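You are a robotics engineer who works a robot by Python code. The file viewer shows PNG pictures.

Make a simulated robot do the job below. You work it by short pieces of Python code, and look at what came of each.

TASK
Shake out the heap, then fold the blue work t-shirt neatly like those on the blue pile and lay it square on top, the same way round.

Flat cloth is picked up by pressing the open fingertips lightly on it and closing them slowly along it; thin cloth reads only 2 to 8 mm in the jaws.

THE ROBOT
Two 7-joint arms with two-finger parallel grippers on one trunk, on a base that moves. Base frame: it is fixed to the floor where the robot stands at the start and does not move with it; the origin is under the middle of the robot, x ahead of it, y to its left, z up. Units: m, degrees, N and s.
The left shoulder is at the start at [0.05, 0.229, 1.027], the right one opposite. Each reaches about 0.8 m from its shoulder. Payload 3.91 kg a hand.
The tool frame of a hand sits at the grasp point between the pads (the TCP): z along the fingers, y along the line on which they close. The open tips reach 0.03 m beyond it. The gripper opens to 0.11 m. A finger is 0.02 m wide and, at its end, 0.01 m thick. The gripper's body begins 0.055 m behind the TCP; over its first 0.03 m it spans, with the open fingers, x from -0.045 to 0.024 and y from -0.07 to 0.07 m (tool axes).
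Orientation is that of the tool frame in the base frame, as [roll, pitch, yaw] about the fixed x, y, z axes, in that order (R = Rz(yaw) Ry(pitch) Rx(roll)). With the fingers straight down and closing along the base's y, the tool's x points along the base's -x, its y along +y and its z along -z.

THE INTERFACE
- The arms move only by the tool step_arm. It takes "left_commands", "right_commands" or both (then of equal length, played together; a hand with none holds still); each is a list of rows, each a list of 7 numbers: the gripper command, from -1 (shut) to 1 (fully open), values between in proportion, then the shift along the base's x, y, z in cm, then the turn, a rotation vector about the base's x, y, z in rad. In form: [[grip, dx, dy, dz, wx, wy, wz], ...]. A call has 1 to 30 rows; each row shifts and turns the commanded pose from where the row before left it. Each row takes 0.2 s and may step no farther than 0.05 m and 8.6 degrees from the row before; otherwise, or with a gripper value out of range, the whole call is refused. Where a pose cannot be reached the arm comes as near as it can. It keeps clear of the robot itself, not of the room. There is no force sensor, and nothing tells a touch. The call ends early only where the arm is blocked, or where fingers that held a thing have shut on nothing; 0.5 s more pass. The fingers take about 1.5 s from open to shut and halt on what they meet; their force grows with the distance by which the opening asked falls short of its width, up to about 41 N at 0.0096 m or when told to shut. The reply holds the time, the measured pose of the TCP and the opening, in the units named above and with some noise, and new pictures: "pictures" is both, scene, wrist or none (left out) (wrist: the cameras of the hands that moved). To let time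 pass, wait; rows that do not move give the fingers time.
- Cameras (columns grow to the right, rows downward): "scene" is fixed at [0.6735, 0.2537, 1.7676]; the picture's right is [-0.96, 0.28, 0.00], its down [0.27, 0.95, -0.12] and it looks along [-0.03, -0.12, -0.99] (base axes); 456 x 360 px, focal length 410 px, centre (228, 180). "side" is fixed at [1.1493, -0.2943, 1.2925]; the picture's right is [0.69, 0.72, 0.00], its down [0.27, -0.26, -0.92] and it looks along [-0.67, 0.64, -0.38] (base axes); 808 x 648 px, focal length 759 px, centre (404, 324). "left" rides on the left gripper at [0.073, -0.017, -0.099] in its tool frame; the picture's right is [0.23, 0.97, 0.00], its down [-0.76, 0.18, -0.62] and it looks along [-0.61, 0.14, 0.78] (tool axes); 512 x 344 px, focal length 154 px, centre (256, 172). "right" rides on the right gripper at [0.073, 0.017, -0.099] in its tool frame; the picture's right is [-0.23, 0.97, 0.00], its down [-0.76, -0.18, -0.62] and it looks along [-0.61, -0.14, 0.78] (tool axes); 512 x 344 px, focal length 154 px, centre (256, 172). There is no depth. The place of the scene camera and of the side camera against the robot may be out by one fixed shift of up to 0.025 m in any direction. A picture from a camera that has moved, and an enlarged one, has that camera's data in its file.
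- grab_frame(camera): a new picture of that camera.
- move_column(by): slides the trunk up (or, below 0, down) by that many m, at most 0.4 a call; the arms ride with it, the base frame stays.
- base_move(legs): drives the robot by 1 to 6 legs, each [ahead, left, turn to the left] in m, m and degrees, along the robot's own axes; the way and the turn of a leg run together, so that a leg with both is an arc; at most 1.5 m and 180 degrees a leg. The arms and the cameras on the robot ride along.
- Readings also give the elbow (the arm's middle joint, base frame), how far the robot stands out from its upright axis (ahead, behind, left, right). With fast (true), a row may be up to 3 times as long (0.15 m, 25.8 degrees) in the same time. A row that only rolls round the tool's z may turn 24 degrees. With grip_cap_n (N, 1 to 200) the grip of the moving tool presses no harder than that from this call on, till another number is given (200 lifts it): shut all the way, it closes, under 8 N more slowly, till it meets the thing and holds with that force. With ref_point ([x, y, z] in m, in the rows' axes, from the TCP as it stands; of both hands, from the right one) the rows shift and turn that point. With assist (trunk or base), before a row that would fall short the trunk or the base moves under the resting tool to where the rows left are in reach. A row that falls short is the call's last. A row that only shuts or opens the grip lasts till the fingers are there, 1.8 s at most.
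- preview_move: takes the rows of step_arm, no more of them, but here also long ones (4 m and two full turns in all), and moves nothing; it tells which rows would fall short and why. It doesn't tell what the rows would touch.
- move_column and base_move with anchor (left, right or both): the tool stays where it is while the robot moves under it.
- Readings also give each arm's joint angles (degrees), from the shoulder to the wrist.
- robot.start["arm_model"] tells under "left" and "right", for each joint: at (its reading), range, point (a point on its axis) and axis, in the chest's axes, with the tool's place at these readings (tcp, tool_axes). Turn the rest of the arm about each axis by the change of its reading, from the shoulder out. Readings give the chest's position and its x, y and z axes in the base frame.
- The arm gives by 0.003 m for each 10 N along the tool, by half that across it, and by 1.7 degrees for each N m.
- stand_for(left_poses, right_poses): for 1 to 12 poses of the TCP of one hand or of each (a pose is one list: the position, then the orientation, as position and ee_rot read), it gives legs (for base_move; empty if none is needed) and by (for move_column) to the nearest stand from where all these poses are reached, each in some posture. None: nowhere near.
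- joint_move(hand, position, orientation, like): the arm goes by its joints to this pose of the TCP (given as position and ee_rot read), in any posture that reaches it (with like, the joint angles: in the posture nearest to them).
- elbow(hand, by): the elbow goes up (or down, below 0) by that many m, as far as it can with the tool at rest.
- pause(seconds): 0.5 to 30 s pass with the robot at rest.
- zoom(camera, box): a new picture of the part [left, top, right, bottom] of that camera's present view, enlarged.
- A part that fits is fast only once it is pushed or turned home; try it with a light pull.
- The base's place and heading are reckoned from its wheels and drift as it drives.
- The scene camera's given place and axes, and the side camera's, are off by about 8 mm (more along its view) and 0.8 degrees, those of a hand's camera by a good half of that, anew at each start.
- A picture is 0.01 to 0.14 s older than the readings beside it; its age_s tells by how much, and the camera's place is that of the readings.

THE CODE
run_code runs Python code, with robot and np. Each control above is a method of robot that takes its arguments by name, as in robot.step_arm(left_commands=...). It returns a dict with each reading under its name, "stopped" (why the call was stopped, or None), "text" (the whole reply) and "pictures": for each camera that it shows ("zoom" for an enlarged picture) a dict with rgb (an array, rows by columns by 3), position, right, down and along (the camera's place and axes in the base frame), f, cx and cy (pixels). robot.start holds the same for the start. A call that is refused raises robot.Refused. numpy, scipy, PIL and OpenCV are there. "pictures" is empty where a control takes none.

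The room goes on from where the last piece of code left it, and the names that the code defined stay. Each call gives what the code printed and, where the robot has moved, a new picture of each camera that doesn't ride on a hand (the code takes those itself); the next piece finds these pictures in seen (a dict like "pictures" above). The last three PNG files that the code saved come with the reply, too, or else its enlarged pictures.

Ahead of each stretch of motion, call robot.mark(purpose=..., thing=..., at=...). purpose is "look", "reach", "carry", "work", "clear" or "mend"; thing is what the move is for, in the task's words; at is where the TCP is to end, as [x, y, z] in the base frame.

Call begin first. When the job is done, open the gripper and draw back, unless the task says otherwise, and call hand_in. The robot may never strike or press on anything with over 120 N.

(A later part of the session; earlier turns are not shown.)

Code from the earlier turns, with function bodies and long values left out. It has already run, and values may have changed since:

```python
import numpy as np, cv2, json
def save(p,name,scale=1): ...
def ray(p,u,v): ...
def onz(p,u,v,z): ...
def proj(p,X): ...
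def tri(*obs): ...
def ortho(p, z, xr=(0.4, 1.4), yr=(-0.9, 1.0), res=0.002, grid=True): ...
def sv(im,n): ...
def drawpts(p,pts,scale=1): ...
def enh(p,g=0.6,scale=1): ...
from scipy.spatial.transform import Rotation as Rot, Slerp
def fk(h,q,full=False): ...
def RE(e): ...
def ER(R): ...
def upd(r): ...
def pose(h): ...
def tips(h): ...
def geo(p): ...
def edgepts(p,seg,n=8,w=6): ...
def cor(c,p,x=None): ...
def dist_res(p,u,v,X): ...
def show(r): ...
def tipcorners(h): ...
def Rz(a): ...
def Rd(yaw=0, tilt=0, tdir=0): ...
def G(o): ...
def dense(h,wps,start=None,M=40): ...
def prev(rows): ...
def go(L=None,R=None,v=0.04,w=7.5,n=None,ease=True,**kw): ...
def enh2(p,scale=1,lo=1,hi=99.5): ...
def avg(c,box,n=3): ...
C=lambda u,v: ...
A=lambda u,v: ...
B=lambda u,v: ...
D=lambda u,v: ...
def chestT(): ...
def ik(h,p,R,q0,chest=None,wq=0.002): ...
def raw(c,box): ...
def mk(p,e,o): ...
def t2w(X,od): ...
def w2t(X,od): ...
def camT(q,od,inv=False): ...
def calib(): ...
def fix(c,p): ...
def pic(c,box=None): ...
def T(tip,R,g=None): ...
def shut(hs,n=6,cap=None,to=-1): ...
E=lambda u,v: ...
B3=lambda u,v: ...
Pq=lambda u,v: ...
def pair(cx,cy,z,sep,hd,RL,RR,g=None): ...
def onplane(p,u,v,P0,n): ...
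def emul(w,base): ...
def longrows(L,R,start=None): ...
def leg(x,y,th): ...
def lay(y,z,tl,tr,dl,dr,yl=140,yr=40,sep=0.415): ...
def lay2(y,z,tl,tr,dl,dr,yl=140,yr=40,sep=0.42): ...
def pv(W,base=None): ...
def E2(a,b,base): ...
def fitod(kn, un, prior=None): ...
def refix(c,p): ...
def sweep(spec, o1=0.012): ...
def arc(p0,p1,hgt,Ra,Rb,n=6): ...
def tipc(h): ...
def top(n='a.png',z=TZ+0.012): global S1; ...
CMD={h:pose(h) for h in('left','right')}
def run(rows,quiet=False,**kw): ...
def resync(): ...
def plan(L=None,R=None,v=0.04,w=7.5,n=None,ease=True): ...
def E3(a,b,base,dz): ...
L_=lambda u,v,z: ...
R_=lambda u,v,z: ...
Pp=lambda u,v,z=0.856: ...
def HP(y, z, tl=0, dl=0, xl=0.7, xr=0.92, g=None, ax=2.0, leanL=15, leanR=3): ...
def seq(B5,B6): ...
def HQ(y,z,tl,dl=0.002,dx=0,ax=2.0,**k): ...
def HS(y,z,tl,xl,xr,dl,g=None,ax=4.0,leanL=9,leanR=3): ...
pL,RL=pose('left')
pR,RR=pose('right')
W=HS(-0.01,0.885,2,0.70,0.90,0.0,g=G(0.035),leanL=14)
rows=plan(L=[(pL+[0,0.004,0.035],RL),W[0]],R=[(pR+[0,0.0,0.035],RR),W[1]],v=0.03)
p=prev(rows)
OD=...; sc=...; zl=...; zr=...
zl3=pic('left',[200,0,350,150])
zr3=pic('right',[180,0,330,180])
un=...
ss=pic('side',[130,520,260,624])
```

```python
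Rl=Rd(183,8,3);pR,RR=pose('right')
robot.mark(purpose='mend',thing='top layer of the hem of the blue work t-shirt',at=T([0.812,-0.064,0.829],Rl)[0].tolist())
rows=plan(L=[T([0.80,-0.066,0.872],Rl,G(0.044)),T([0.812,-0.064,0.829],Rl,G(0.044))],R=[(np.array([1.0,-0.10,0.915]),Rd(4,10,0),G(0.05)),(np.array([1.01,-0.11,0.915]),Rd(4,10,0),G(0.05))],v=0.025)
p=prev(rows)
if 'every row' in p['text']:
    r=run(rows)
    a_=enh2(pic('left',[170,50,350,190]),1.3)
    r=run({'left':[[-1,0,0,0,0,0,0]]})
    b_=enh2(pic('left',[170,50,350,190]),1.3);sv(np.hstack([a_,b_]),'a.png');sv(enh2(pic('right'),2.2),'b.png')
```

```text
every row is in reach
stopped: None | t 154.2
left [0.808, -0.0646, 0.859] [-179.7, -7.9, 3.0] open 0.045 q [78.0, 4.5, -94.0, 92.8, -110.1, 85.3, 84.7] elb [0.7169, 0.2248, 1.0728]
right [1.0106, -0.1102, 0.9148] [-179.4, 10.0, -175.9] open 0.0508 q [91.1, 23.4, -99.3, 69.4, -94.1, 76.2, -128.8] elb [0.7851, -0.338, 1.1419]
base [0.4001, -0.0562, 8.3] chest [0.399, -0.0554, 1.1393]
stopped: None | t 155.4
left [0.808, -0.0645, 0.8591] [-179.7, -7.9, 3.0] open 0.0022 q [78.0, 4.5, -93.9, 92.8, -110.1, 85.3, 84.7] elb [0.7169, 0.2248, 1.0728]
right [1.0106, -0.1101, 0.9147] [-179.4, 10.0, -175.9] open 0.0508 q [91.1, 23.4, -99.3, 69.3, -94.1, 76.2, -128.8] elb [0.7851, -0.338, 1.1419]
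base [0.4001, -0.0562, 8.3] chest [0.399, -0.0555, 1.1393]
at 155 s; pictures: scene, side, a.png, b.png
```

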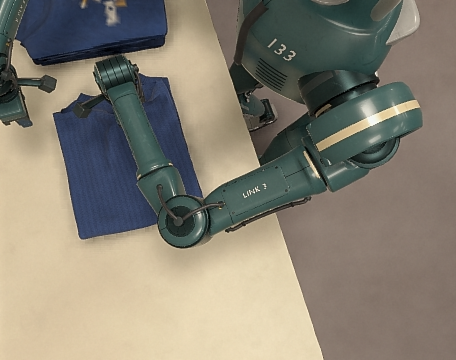

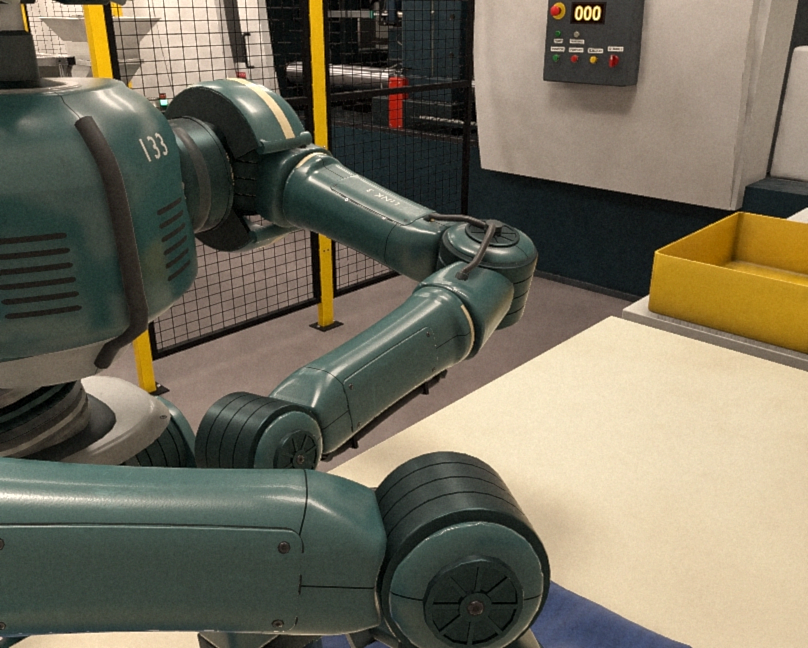

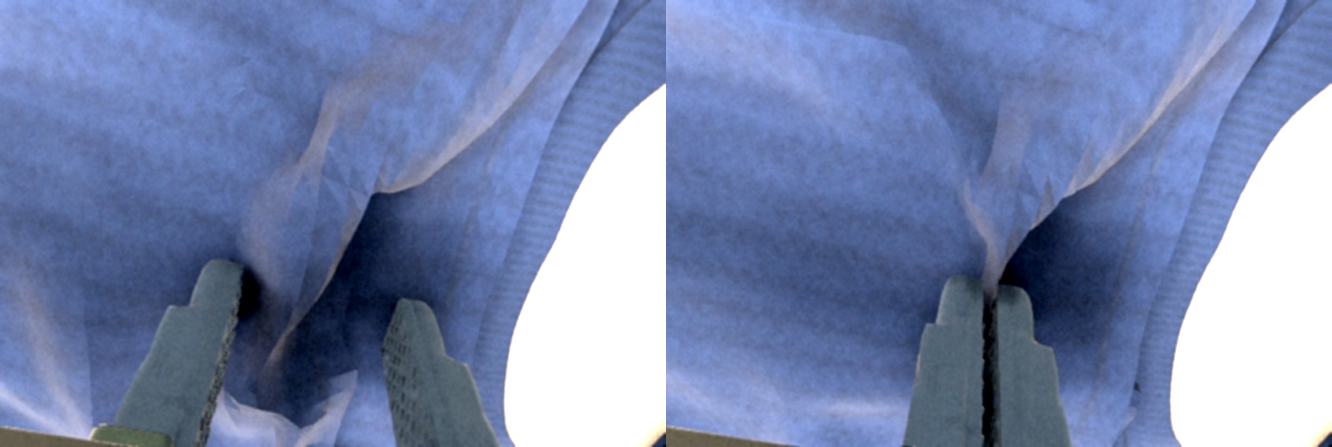

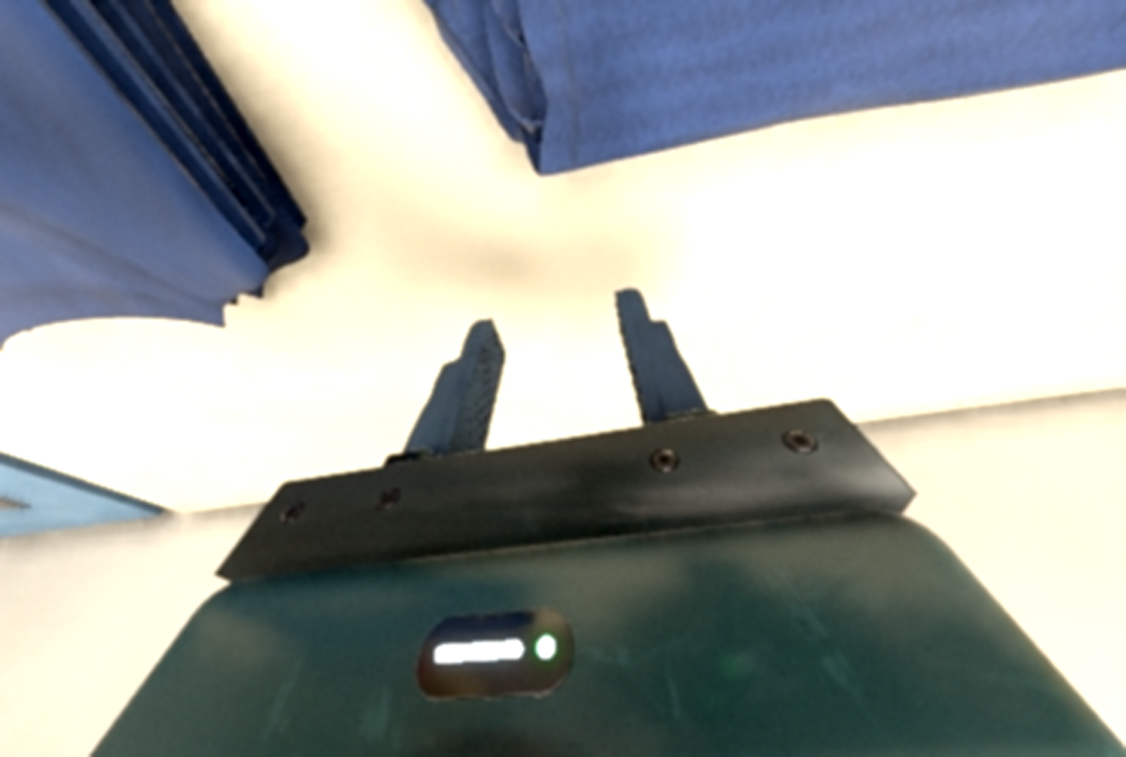

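```python
Rl2=Rot.from_euler('x',-12,degrees=True).as_matrix()@Rl
r=go(L=[T([0.812,-0.068,0.845],Rl),T([0.813,-0.082,0.852],Rl2)],v=0.012)
sv(enh2(pic('left'),2.4),'b.png');top()
```

```text
stopped: None | t 157.3
left [0.8078, -0.0759, 0.8803] [167.6, -7.1, 4.6] open 0.0022 q [76.0, 10.1, -88.6, 98.0, -109.6, 77.8, 84.0] elb [0.708, 0.254, 1.0649]
right [1.0106, -0.1102, 0.9147] [-179.4, 10.0, -175.9] open 0.0508 q [91.1, 23.4, -99.3, 69.3, -94.1, 76.2, -128.8] elb [0.7851, -0.338, 1.1419]
base [0.4001, -0.0562, 8.3] chest [0.399, -0.0555, 1.1393]
at 157 s; pictures: scene, side, b.png, a.png
```

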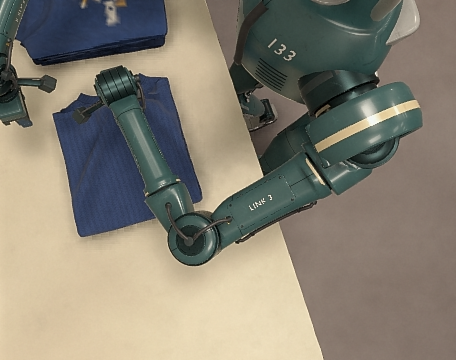

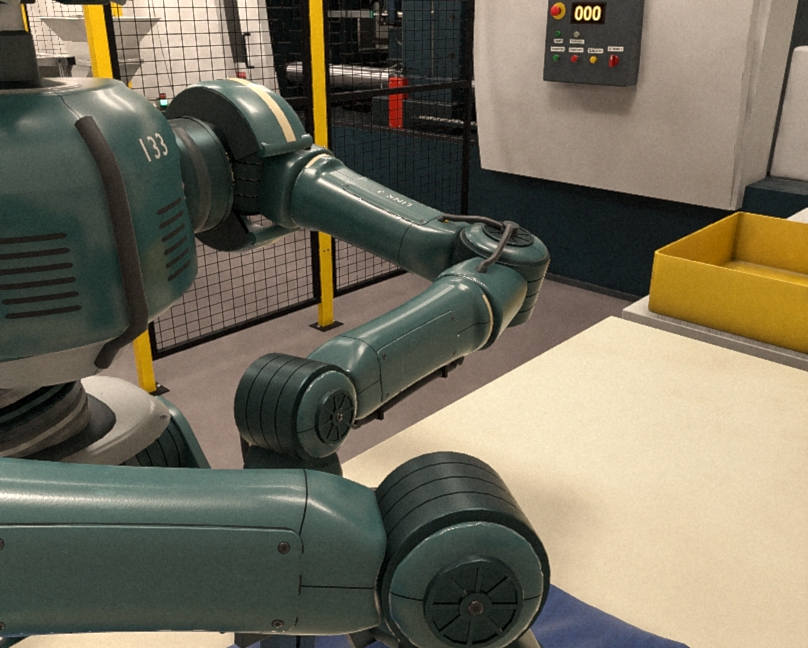

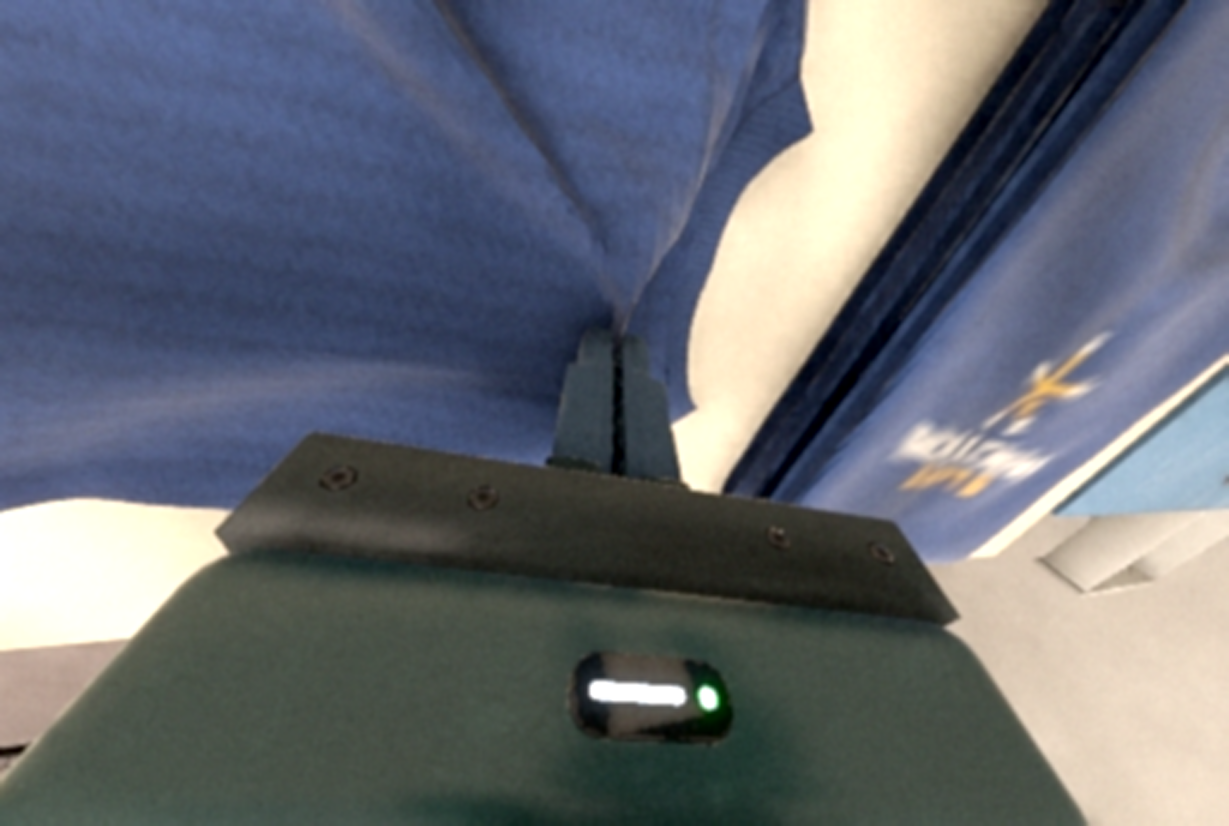

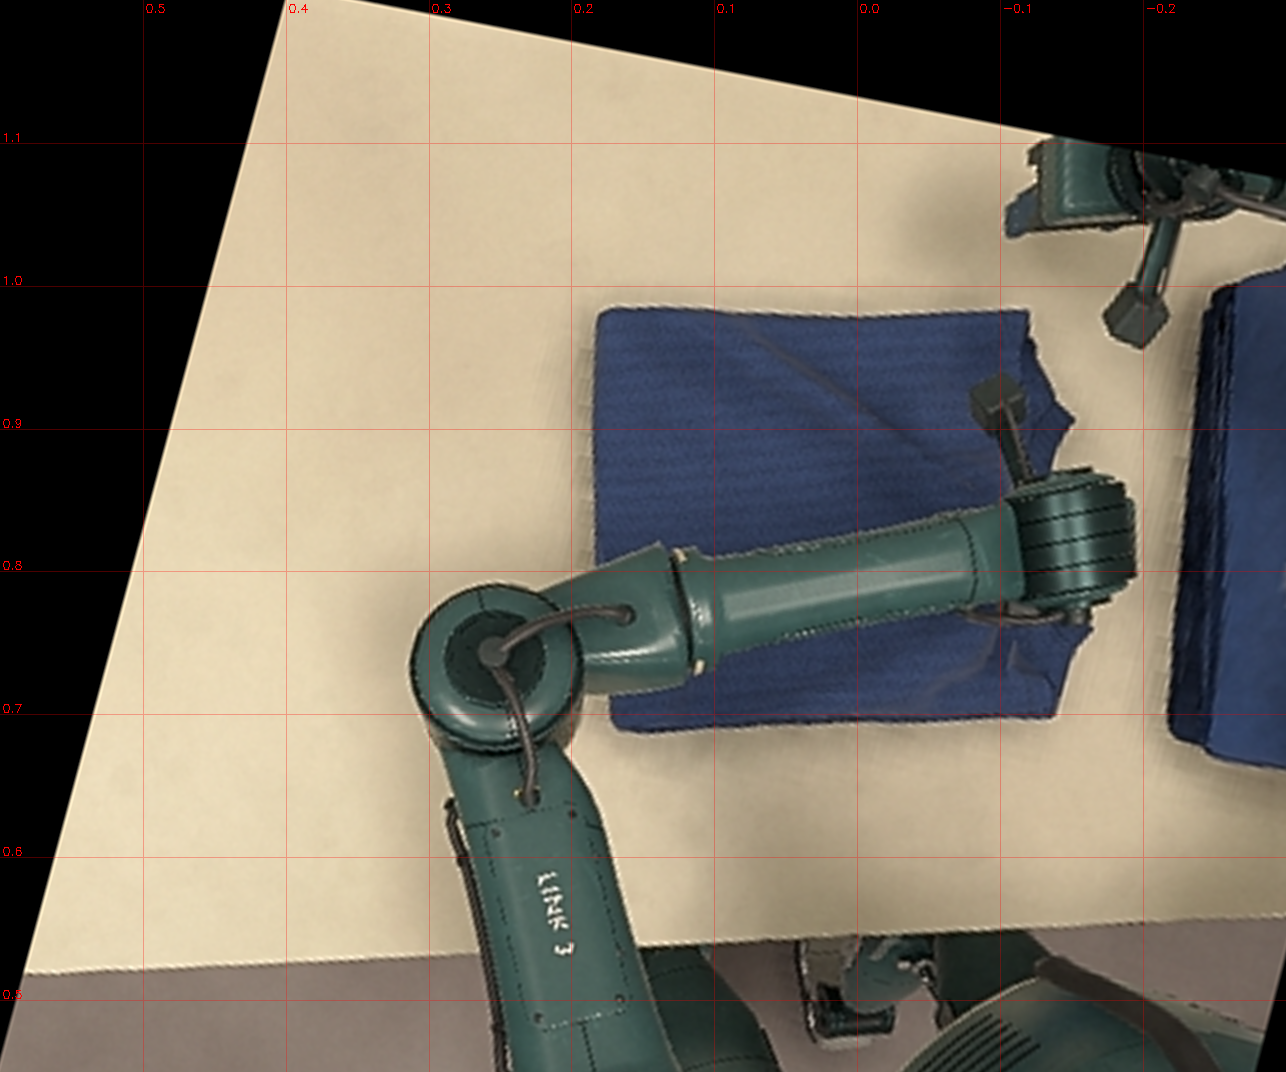

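```python
r=run({'left':[[G(0.025),0,-0.3,0.1,0,0,0],[G(0.035),0,0,0.3,0,0,0]]},quiet=True)
robot.mark(purpose='reach',thing='folded blue work t-shirt: both shoulder corners with the hem',at=[0.73,-0.135,0.905])
W=HS(-0.125,0.875,8,0.733,0.945,0.018,g=G(0.056))
r=go(L=[T([0.80,-0.09,0.875],Rl),W[0]],R=[(np.array([0.995,-0.11,0.912]),Rd(4,8,0)),W[1]],v=0.025)
top();zl=pic('left',[130,0,380,190]);zr=pic('right',[130,0,380,190]);sv(enh2(zl,2.4),'b.png');sv(enh2(zr,2.4),'c.png')
```

```text
stopped: None | t 159.9
left [0.7288, -0.1295, 0.9046] [-171.7, -9.1, 2.6] open 0.0558 q [82.6, -11.1, -93.3, 94.7, -104.8, 98.6, 100.8] elb [0.7219, 0.1411, 1.099]
right [0.9434, -0.1111, 0.9051] [172.3, 3.0, -176.5] open 0.0552 q [88.5, 32.7, -96.2, 84.9, -88.8, 74.9, -123.6] elb [0.7709, -0.3858, 1.1302]
base [0.4001, -0.0562, 8.3] chest [0.399, -0.0555, 1.1393]
at 160 s; pictures: scene, side, a.png, b.png, c.png
```

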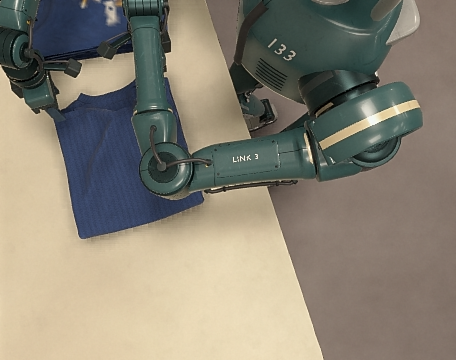

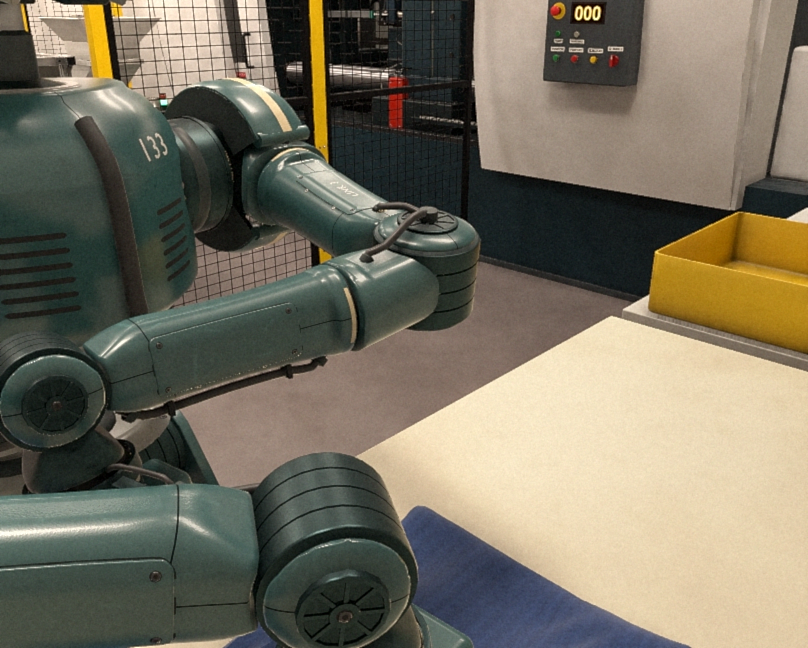

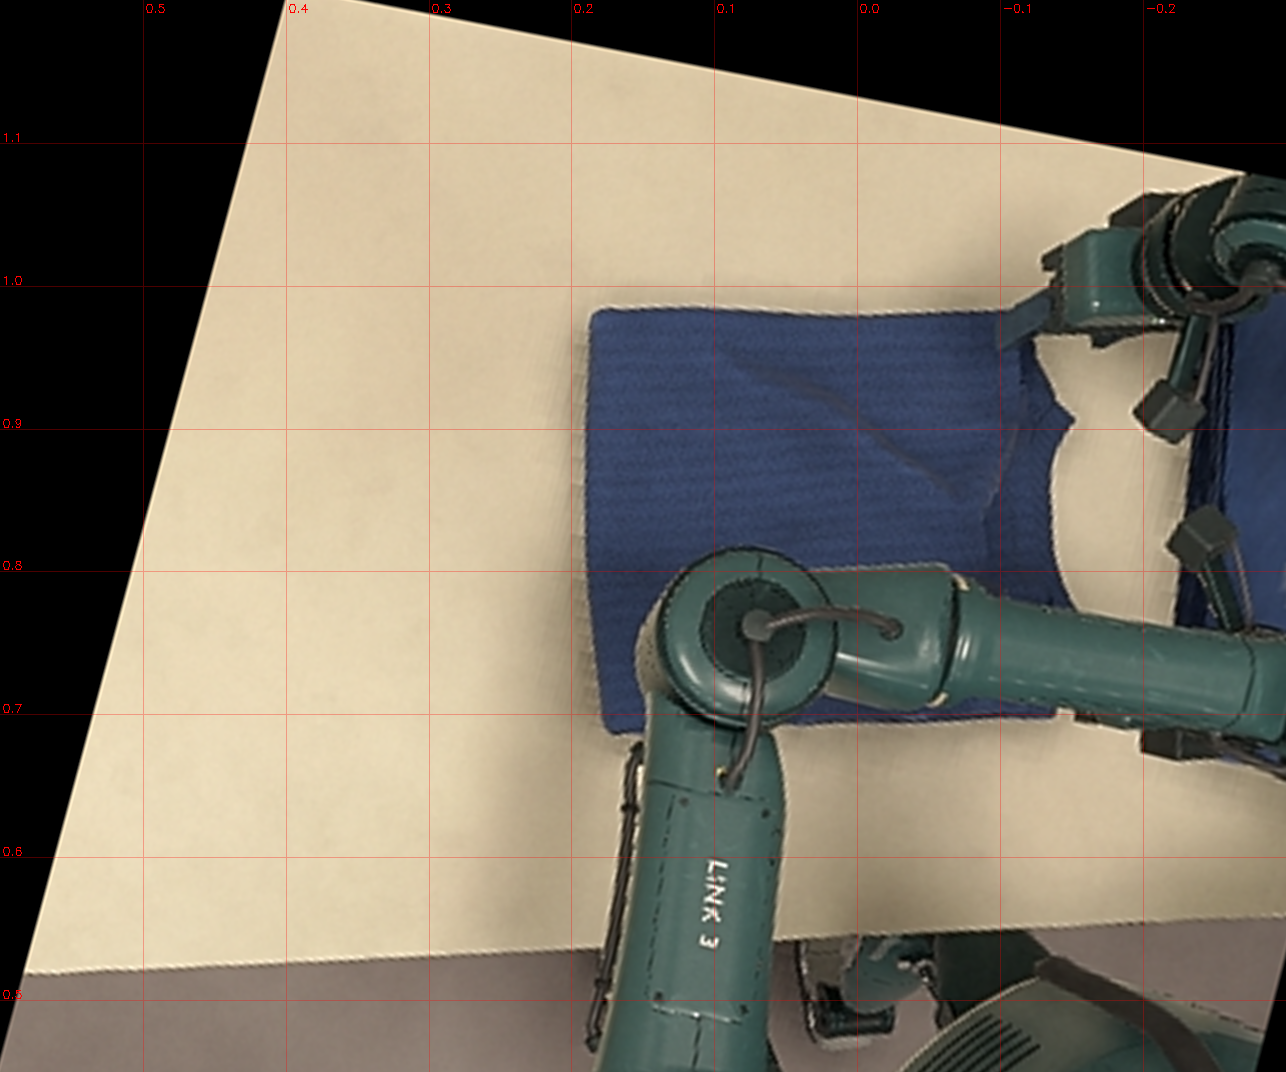

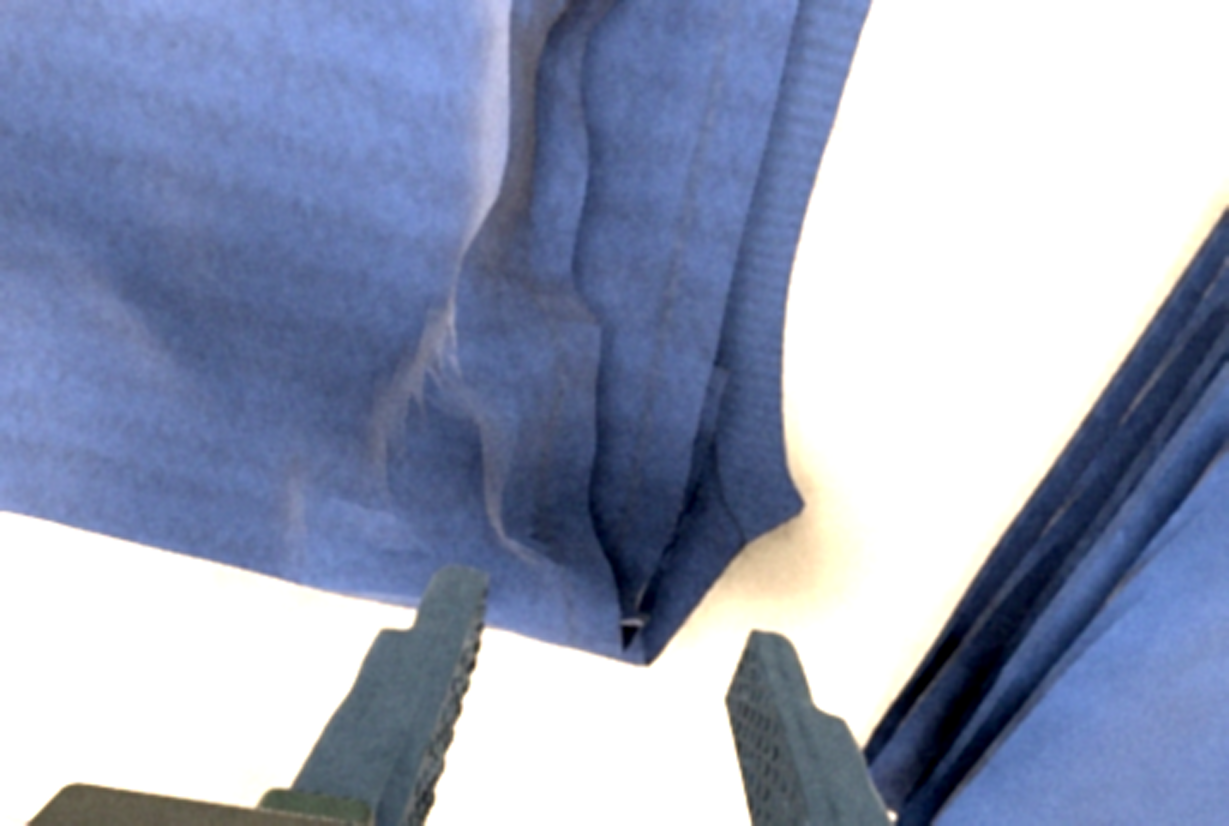

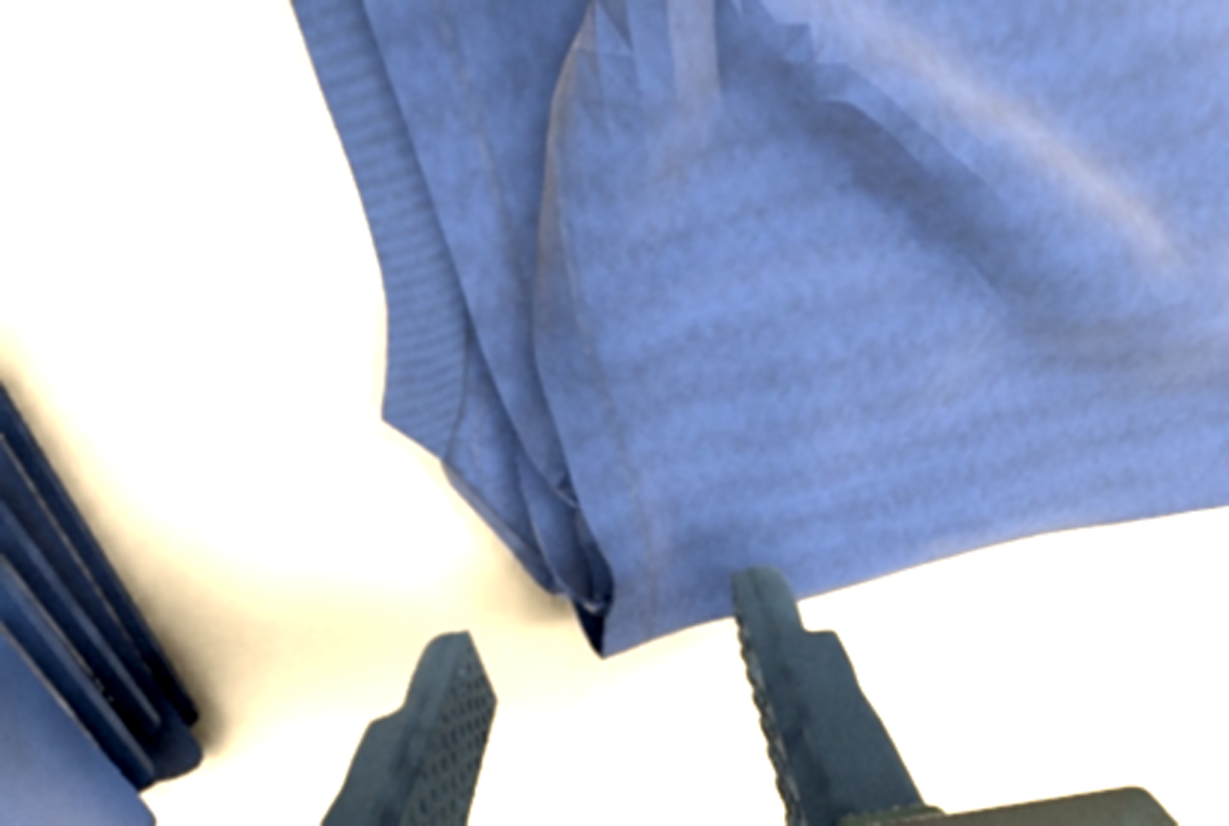

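```python
L_=lambda u,v,z:onz(zl,u/2.4,v/2.4,z);R_=lambda u,v,z:onz(zr,u/2.4,v/2.4,z)
print('L shoulder edge',L_(650,663,0.808),L_(700,600,0.805),L_(745,545,0.805),L_(803,508,0.805))
print('L top edge',L_(622,645,0.825),L_(610,570,0.825),L_(592,500,0.823),'second',L_(640,600,0.815),L_(690,480,0.815))
print('L side',L_(490,632,0.815))
print('R shoulder edge',R_(555,592,0.805),R_(500,530,0.805),R_(445,465,0.805),R_(383,418,0.805))
print('R top edge',R_(604,657,0.825),R_(610,580,0.828),R_(575,480,0.825),'second',R_(560,480,0.815))
print('R side',R_(700,627,0.82))
```

```text
L shoulder edge [ 0.7078 -0.1377  0.808 ] [ 0.7319 -0.1462  0.805 ] [ 0.752  -0.1532  0.805 ] [ 0.7671 -0.1652  0.805 ]
L top edge [ 0.7168 -0.127   0.825 ] [ 0.737  -0.1171  0.825 ] [ 0.7532 -0.1069  0.823 ] second [ 0.7287 -0.128   0.815 ] [ 0.7653 -0.1309  0.815 ]
L side [ 0.7036 -0.0858  0.815 ]
R shoulder edge [ 0.9658 -0.1192  0.805 ] [ 0.9422 -0.1307  0.805 ] [ 0.921  -0.1404  0.805 ] [ 0.9063 -0.1522  0.805 ]
R top edge [ 0.9811 -0.1084  0.825 ] [ 0.9544 -0.1022  0.828 ] [ 0.926  -0.1062  0.825 ] second [ 0.9285 -0.11    0.815 ]
R side [ 0.9811 -0.0762  0.82  ]
at 160 s; pictures: none, as the robot has not moved
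```

```python
a,b=HS(-0.133,0.8045,10,0.735,0.948,0.0185,leanL=7);b=(b[0]+[0,0,-0.005],b[1],None)
robot.mark(purpose='reach',thing='folded blue work t-shirt: both shoulder corners with the hem',at=a[0].tolist())
rows=plan(L=[(a[0]+[0,0,0.03],a[1],G(0.055)),a],R=[(b[0]+[0,0,0.03],b[1],G(0.055)),b],v=0.02)
p=prev(rows)
if 'every row' in p['text']:
    r=run(rows);print(CMD['left'][0],CMD['right'][0])
    a_=np.hstack([enh2(pic('left',[180,70,340,190]),1.3),enh2(pic('right',[170,70,330,190]),1.3)]);sv(a_,'a.png')
```

```text
every row is in reach
stopped: None | t 161.1
left [0.7313, -0.1385, 0.8373] [-170.1, -7.3, 3.0] open 0.0555 q [76.4, -14.1, -100.4, 86.3, -108.6, 93.2, 98.3] elb [0.714, 0.1251, 1.067]
right [0.9469, -0.1198, 0.8322] [169.9, 2.8, -176.5] open 0.0552 q [81.1, 32.7, -98.8, 80.6, -91.1, 65.8, -128.0] elb [0.7671, -0.3871, 1.0949]
base [0.4001, -0.0562, 8.3] chest [0.3979, -0.0551, 1.1403]
[ 0.7317 -0.1384  0.8338] [ 0.9468 -0.1198  0.829 ]
at 161 s; pictures: scene, side, a.png
```

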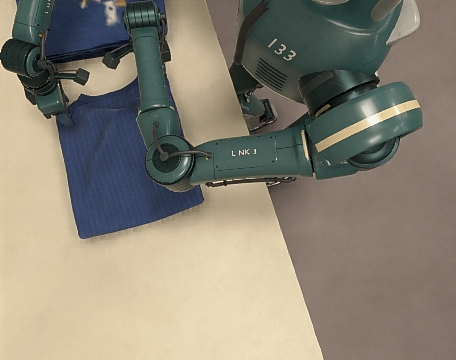

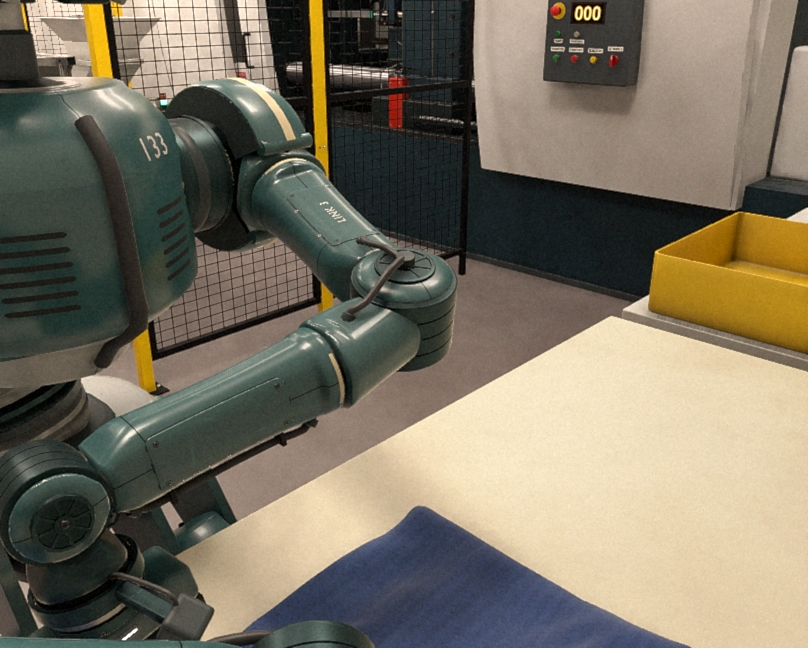

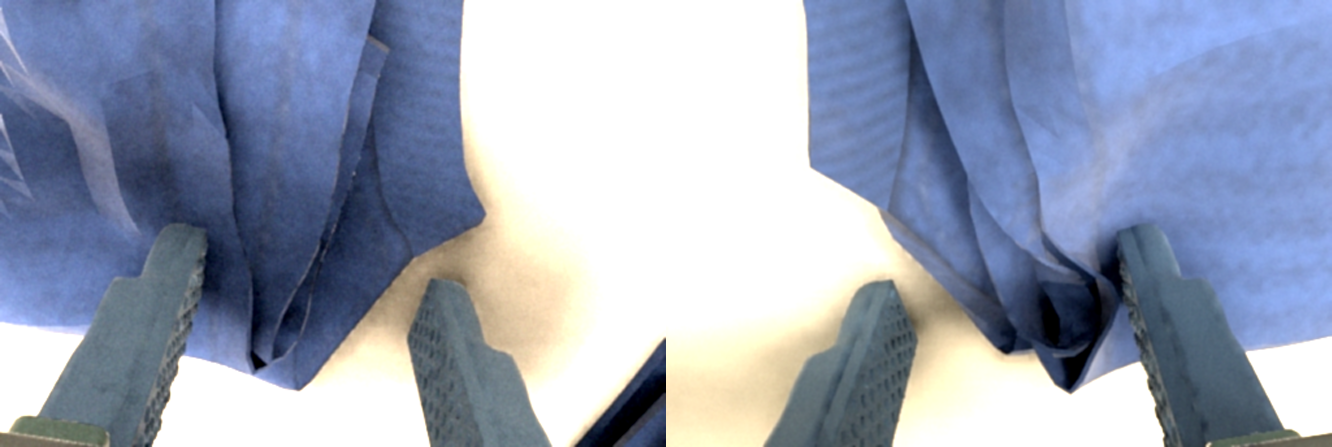

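```python
d=np.array([-0.06,1,0]);os_=[0.055,0.046,0.037,0.028,0.020,0.013];dz=[-0.07,-0.07,-0.03,0.05,0.1]
rr=[[G(b_),*(d*(a_-b_)/2*100+[0,0,z_]),0,0,0] for a_,b_,z_ in zip(os_[:-1],os_[1:],dz)]+[[-1,*(d*0.3+[0,0,0.2]),0,0,0],[-1,0,0,0,0,0,0]]
r=run({'left':rr,'right':rr});print(CMD['left'][0],CMD['right'][0])
a_=np.hstack([enh2(pic('left',[190,70,330,170]),1.4),enh2(pic('right',[180,70,320,170]),1.4)]);sv(a_,'b.png');top()
```

```text
stopped: None | t 162.9
left [0.7291, -0.1164, 0.8392] [-170.2, -6.9, 2.7] open 0.0077 q [77.0, -9.8, -100.3, 91.6, -108.4, 93.2, 98.9] elb [0.7169, 0.1481, 1.0681]
right [0.9457, -0.0959, 0.8338] [169.7, 3.0, -176.5] open 0.0077 q [81.2, 29.3, -98.5, 79.3, -91.6, 65.9, -125.7] elb [0.7728, -0.37, 1.0941]
base [0.4001, -0.0562, 8.3] chest [0.3982, -0.056, 1.1395]
[ 0.7303 -0.1144  0.8356] [ 0.9454 -0.0958  0.8308]
at 163 s; pictures: scene, side, b.png, a.png
```

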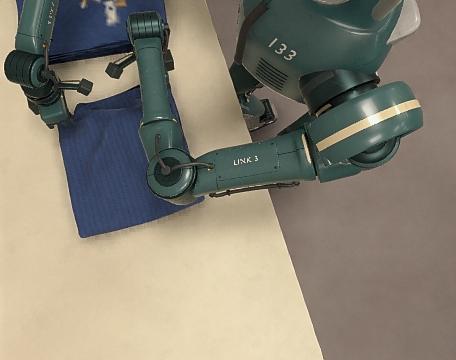

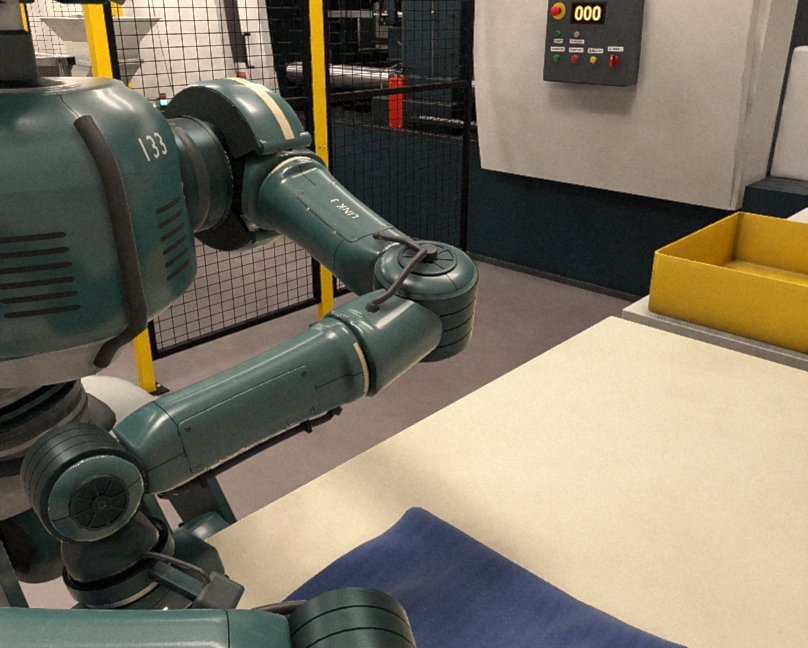

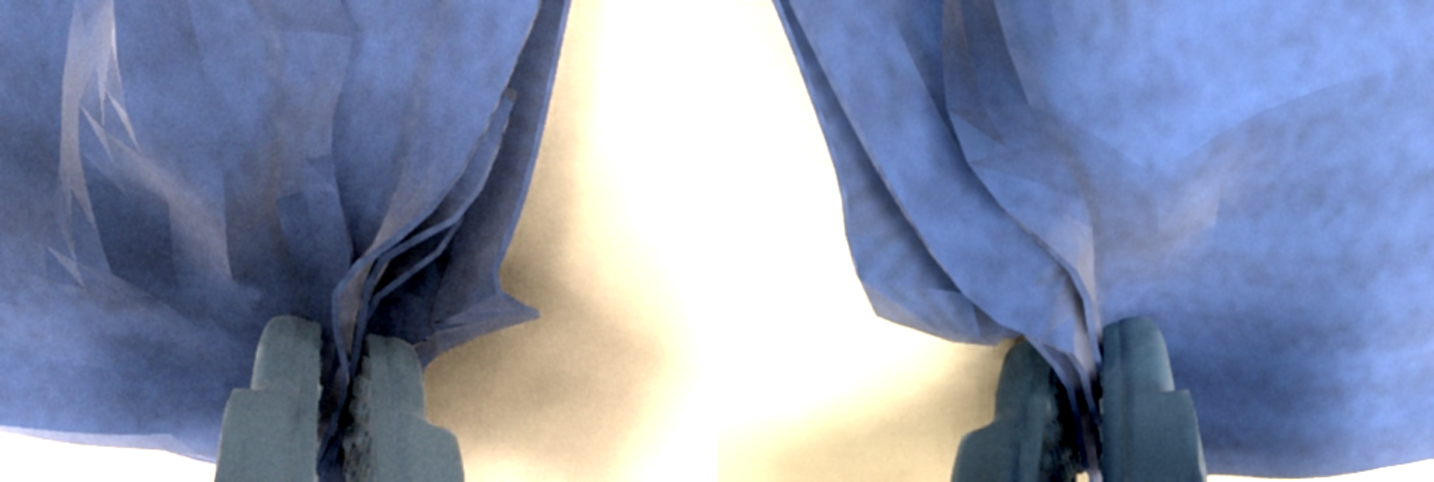

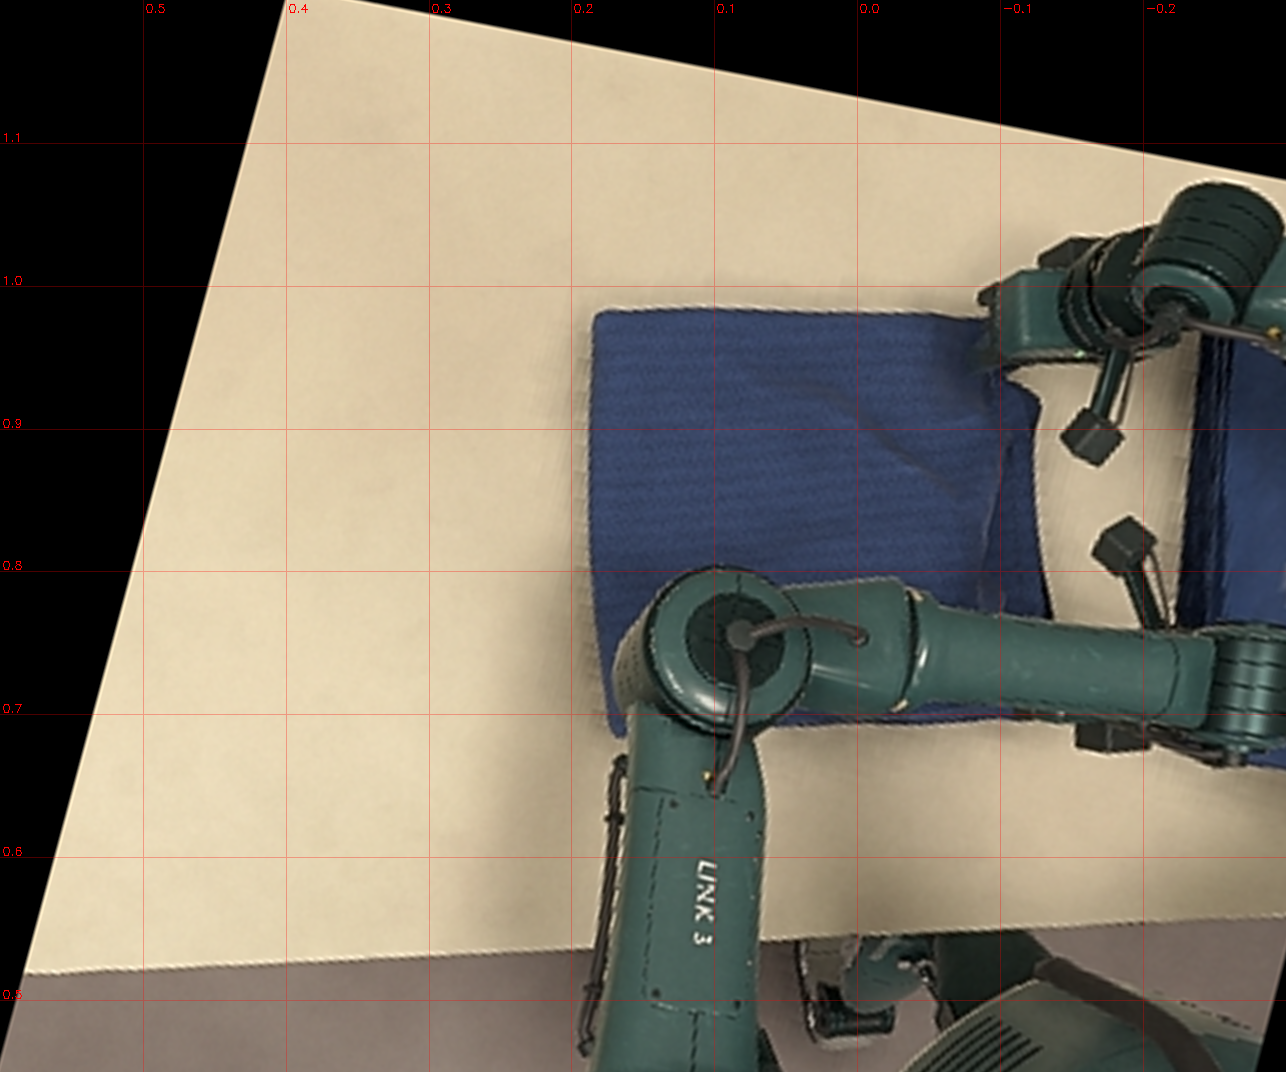

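```python
pl=pic('left');pr=pic('right');sd=pic('side')
sv(np.hstack([enh2(pl,1.6),enh2(pr,1.6)]),'a.png');sv(np.asarray(sd['rgb']).astype(np.uint8),'b.png');top('c.png')
```

```text
at 163 s; pictures: a.png, b.png, c.png
```

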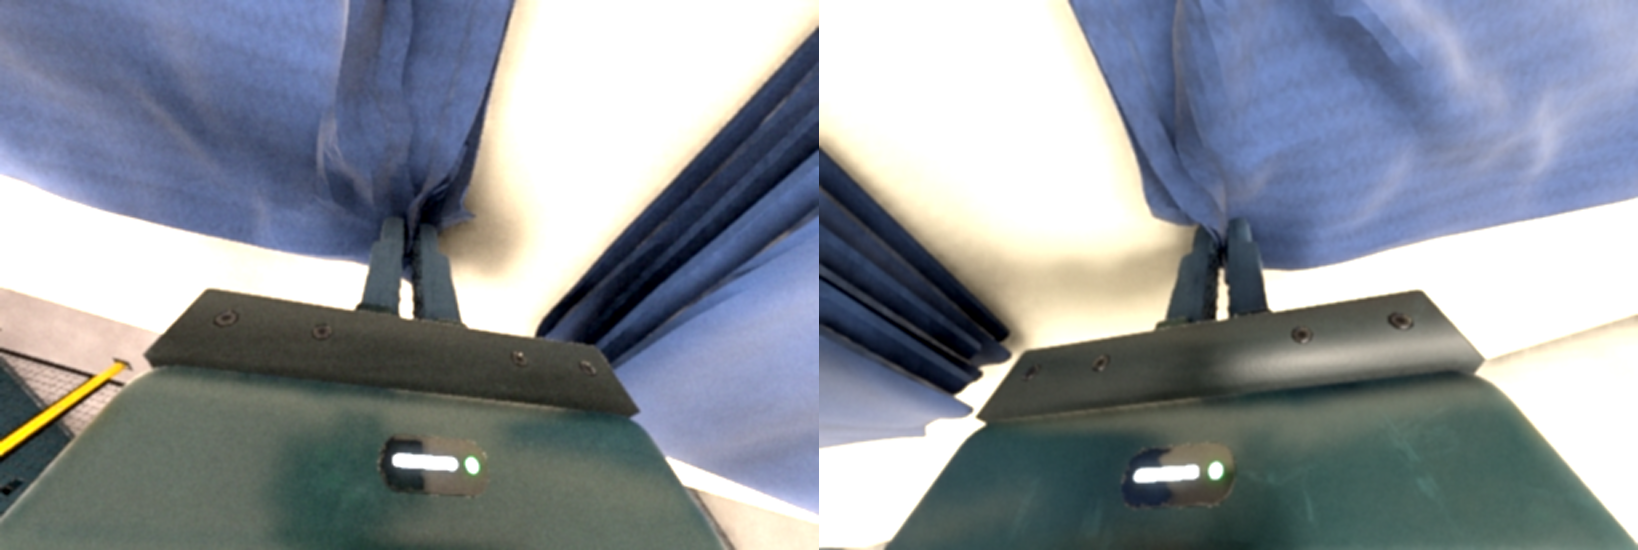

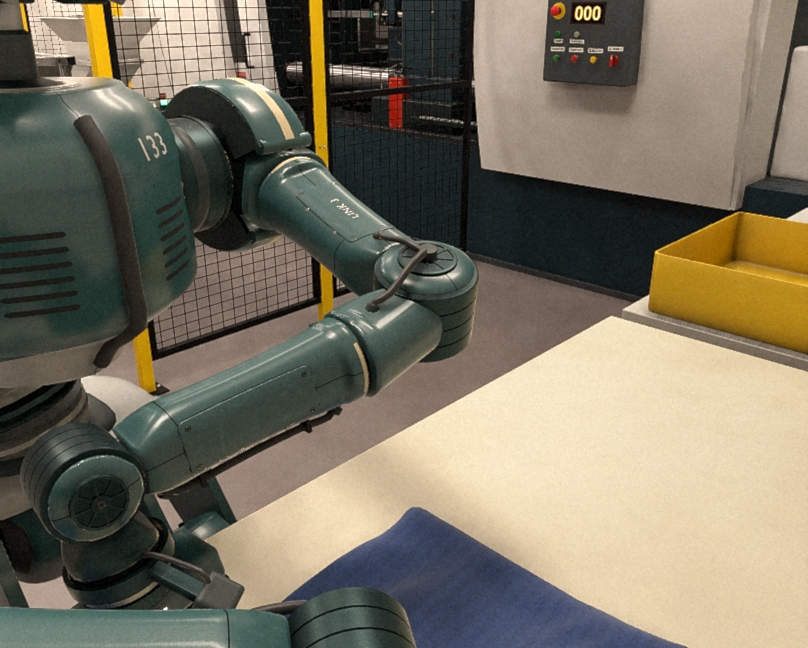

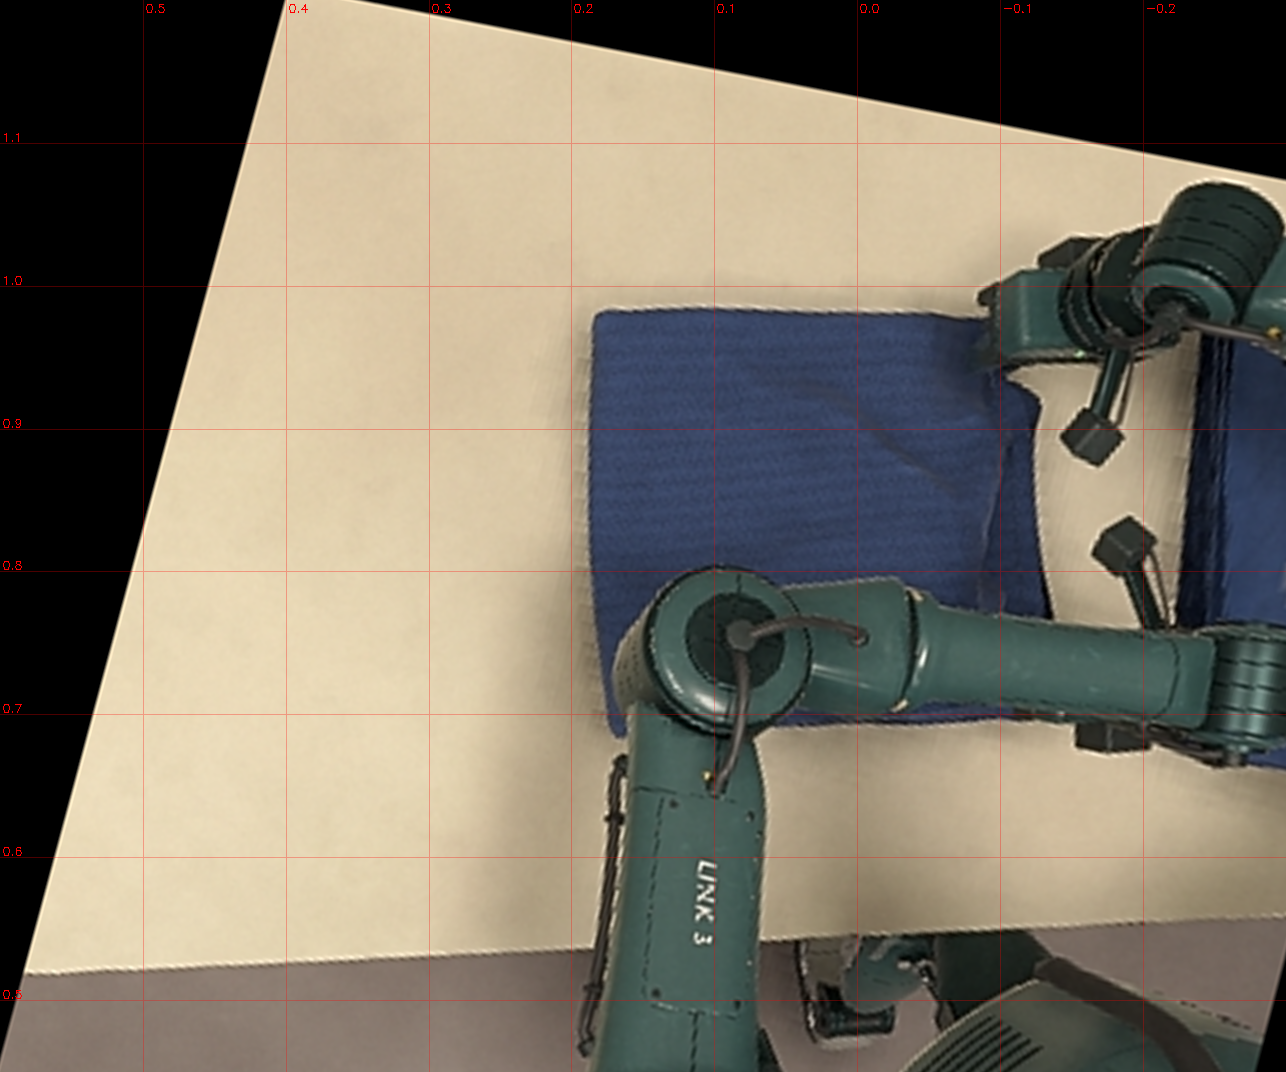

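```python
def PP(cx,cy,z,hd,tl=0,sep=0.214,g=None,leanL=7,leanR=3):
    Z=Rz(hd-91);Rx=Rot.from_euler('x',tl,degrees=True).as_matrix()
    u=np.array([-np.sin(np.radians(hd)),np.cos(np.radians(hd)),0])*sep/2;c=np.array([cx,cy,z])
    return T(c+u+[0,0,0.004],Z@Rx@Rd(180,leanL,0),g),T(c-u,Z@Rx@Rd(0,leanR,0),g)
a,b=PP(0.840,-0.0998,0.802,95,10);print(a[0],CMD['left'][0],b[0],CMD['right'][0])
Wl=[PP(0.84,-0.08,0.89,95,10),PP(0.83,-0.02,1.02,95,6),PP(0.81,0.02,1.13,85,0),PP(0.77,0.02,1.19,52,0),PP(0.735,-0.007,1.20,8.3,0)]
for k in range(1,6): print(k);pv(Wl[:k])
B=(0.40,-0.335,-4.7)
def lay(s,z,tl):
    c=np.array([0.83,-0.371,0])+Rz(-4.7)@np.array([s-0.83,0,0]);return PP(c[0],c[1],z,-4.7,tl)
Wy=[lay(0.675,1.17,0),lay(0.73,1.09,-4),lay(0.84,0.98,-10),lay(0.955,0.88,-15)]
for B in[(0.40,-0.335,-4.7),(0.42,-0.337,-4.7),(0.37,-0.333,-4.7)]:
    print(B);pv(Wl+[E2(a,b,B) for a,b in Wy])
```

```text
[ 0.7301 -0.1145  0.8353] [ 0.7303 -0.1144  0.8356] [ 0.9454 -0.0958  0.8315] [ 0.9454 -0.0958  0.8308]
1
every row is in reach
2
every row is in reach
3
every row is in reach
4
every row is in reach
5
every row is in reach
(0.4, -0.335, -4.7)
every row is in reach
(0.42, -0.337, -4.7)
every row is in reach
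(0.37, -0.333, -4.7)
every row is in reach
at 163 s; pictures: scene, side
```

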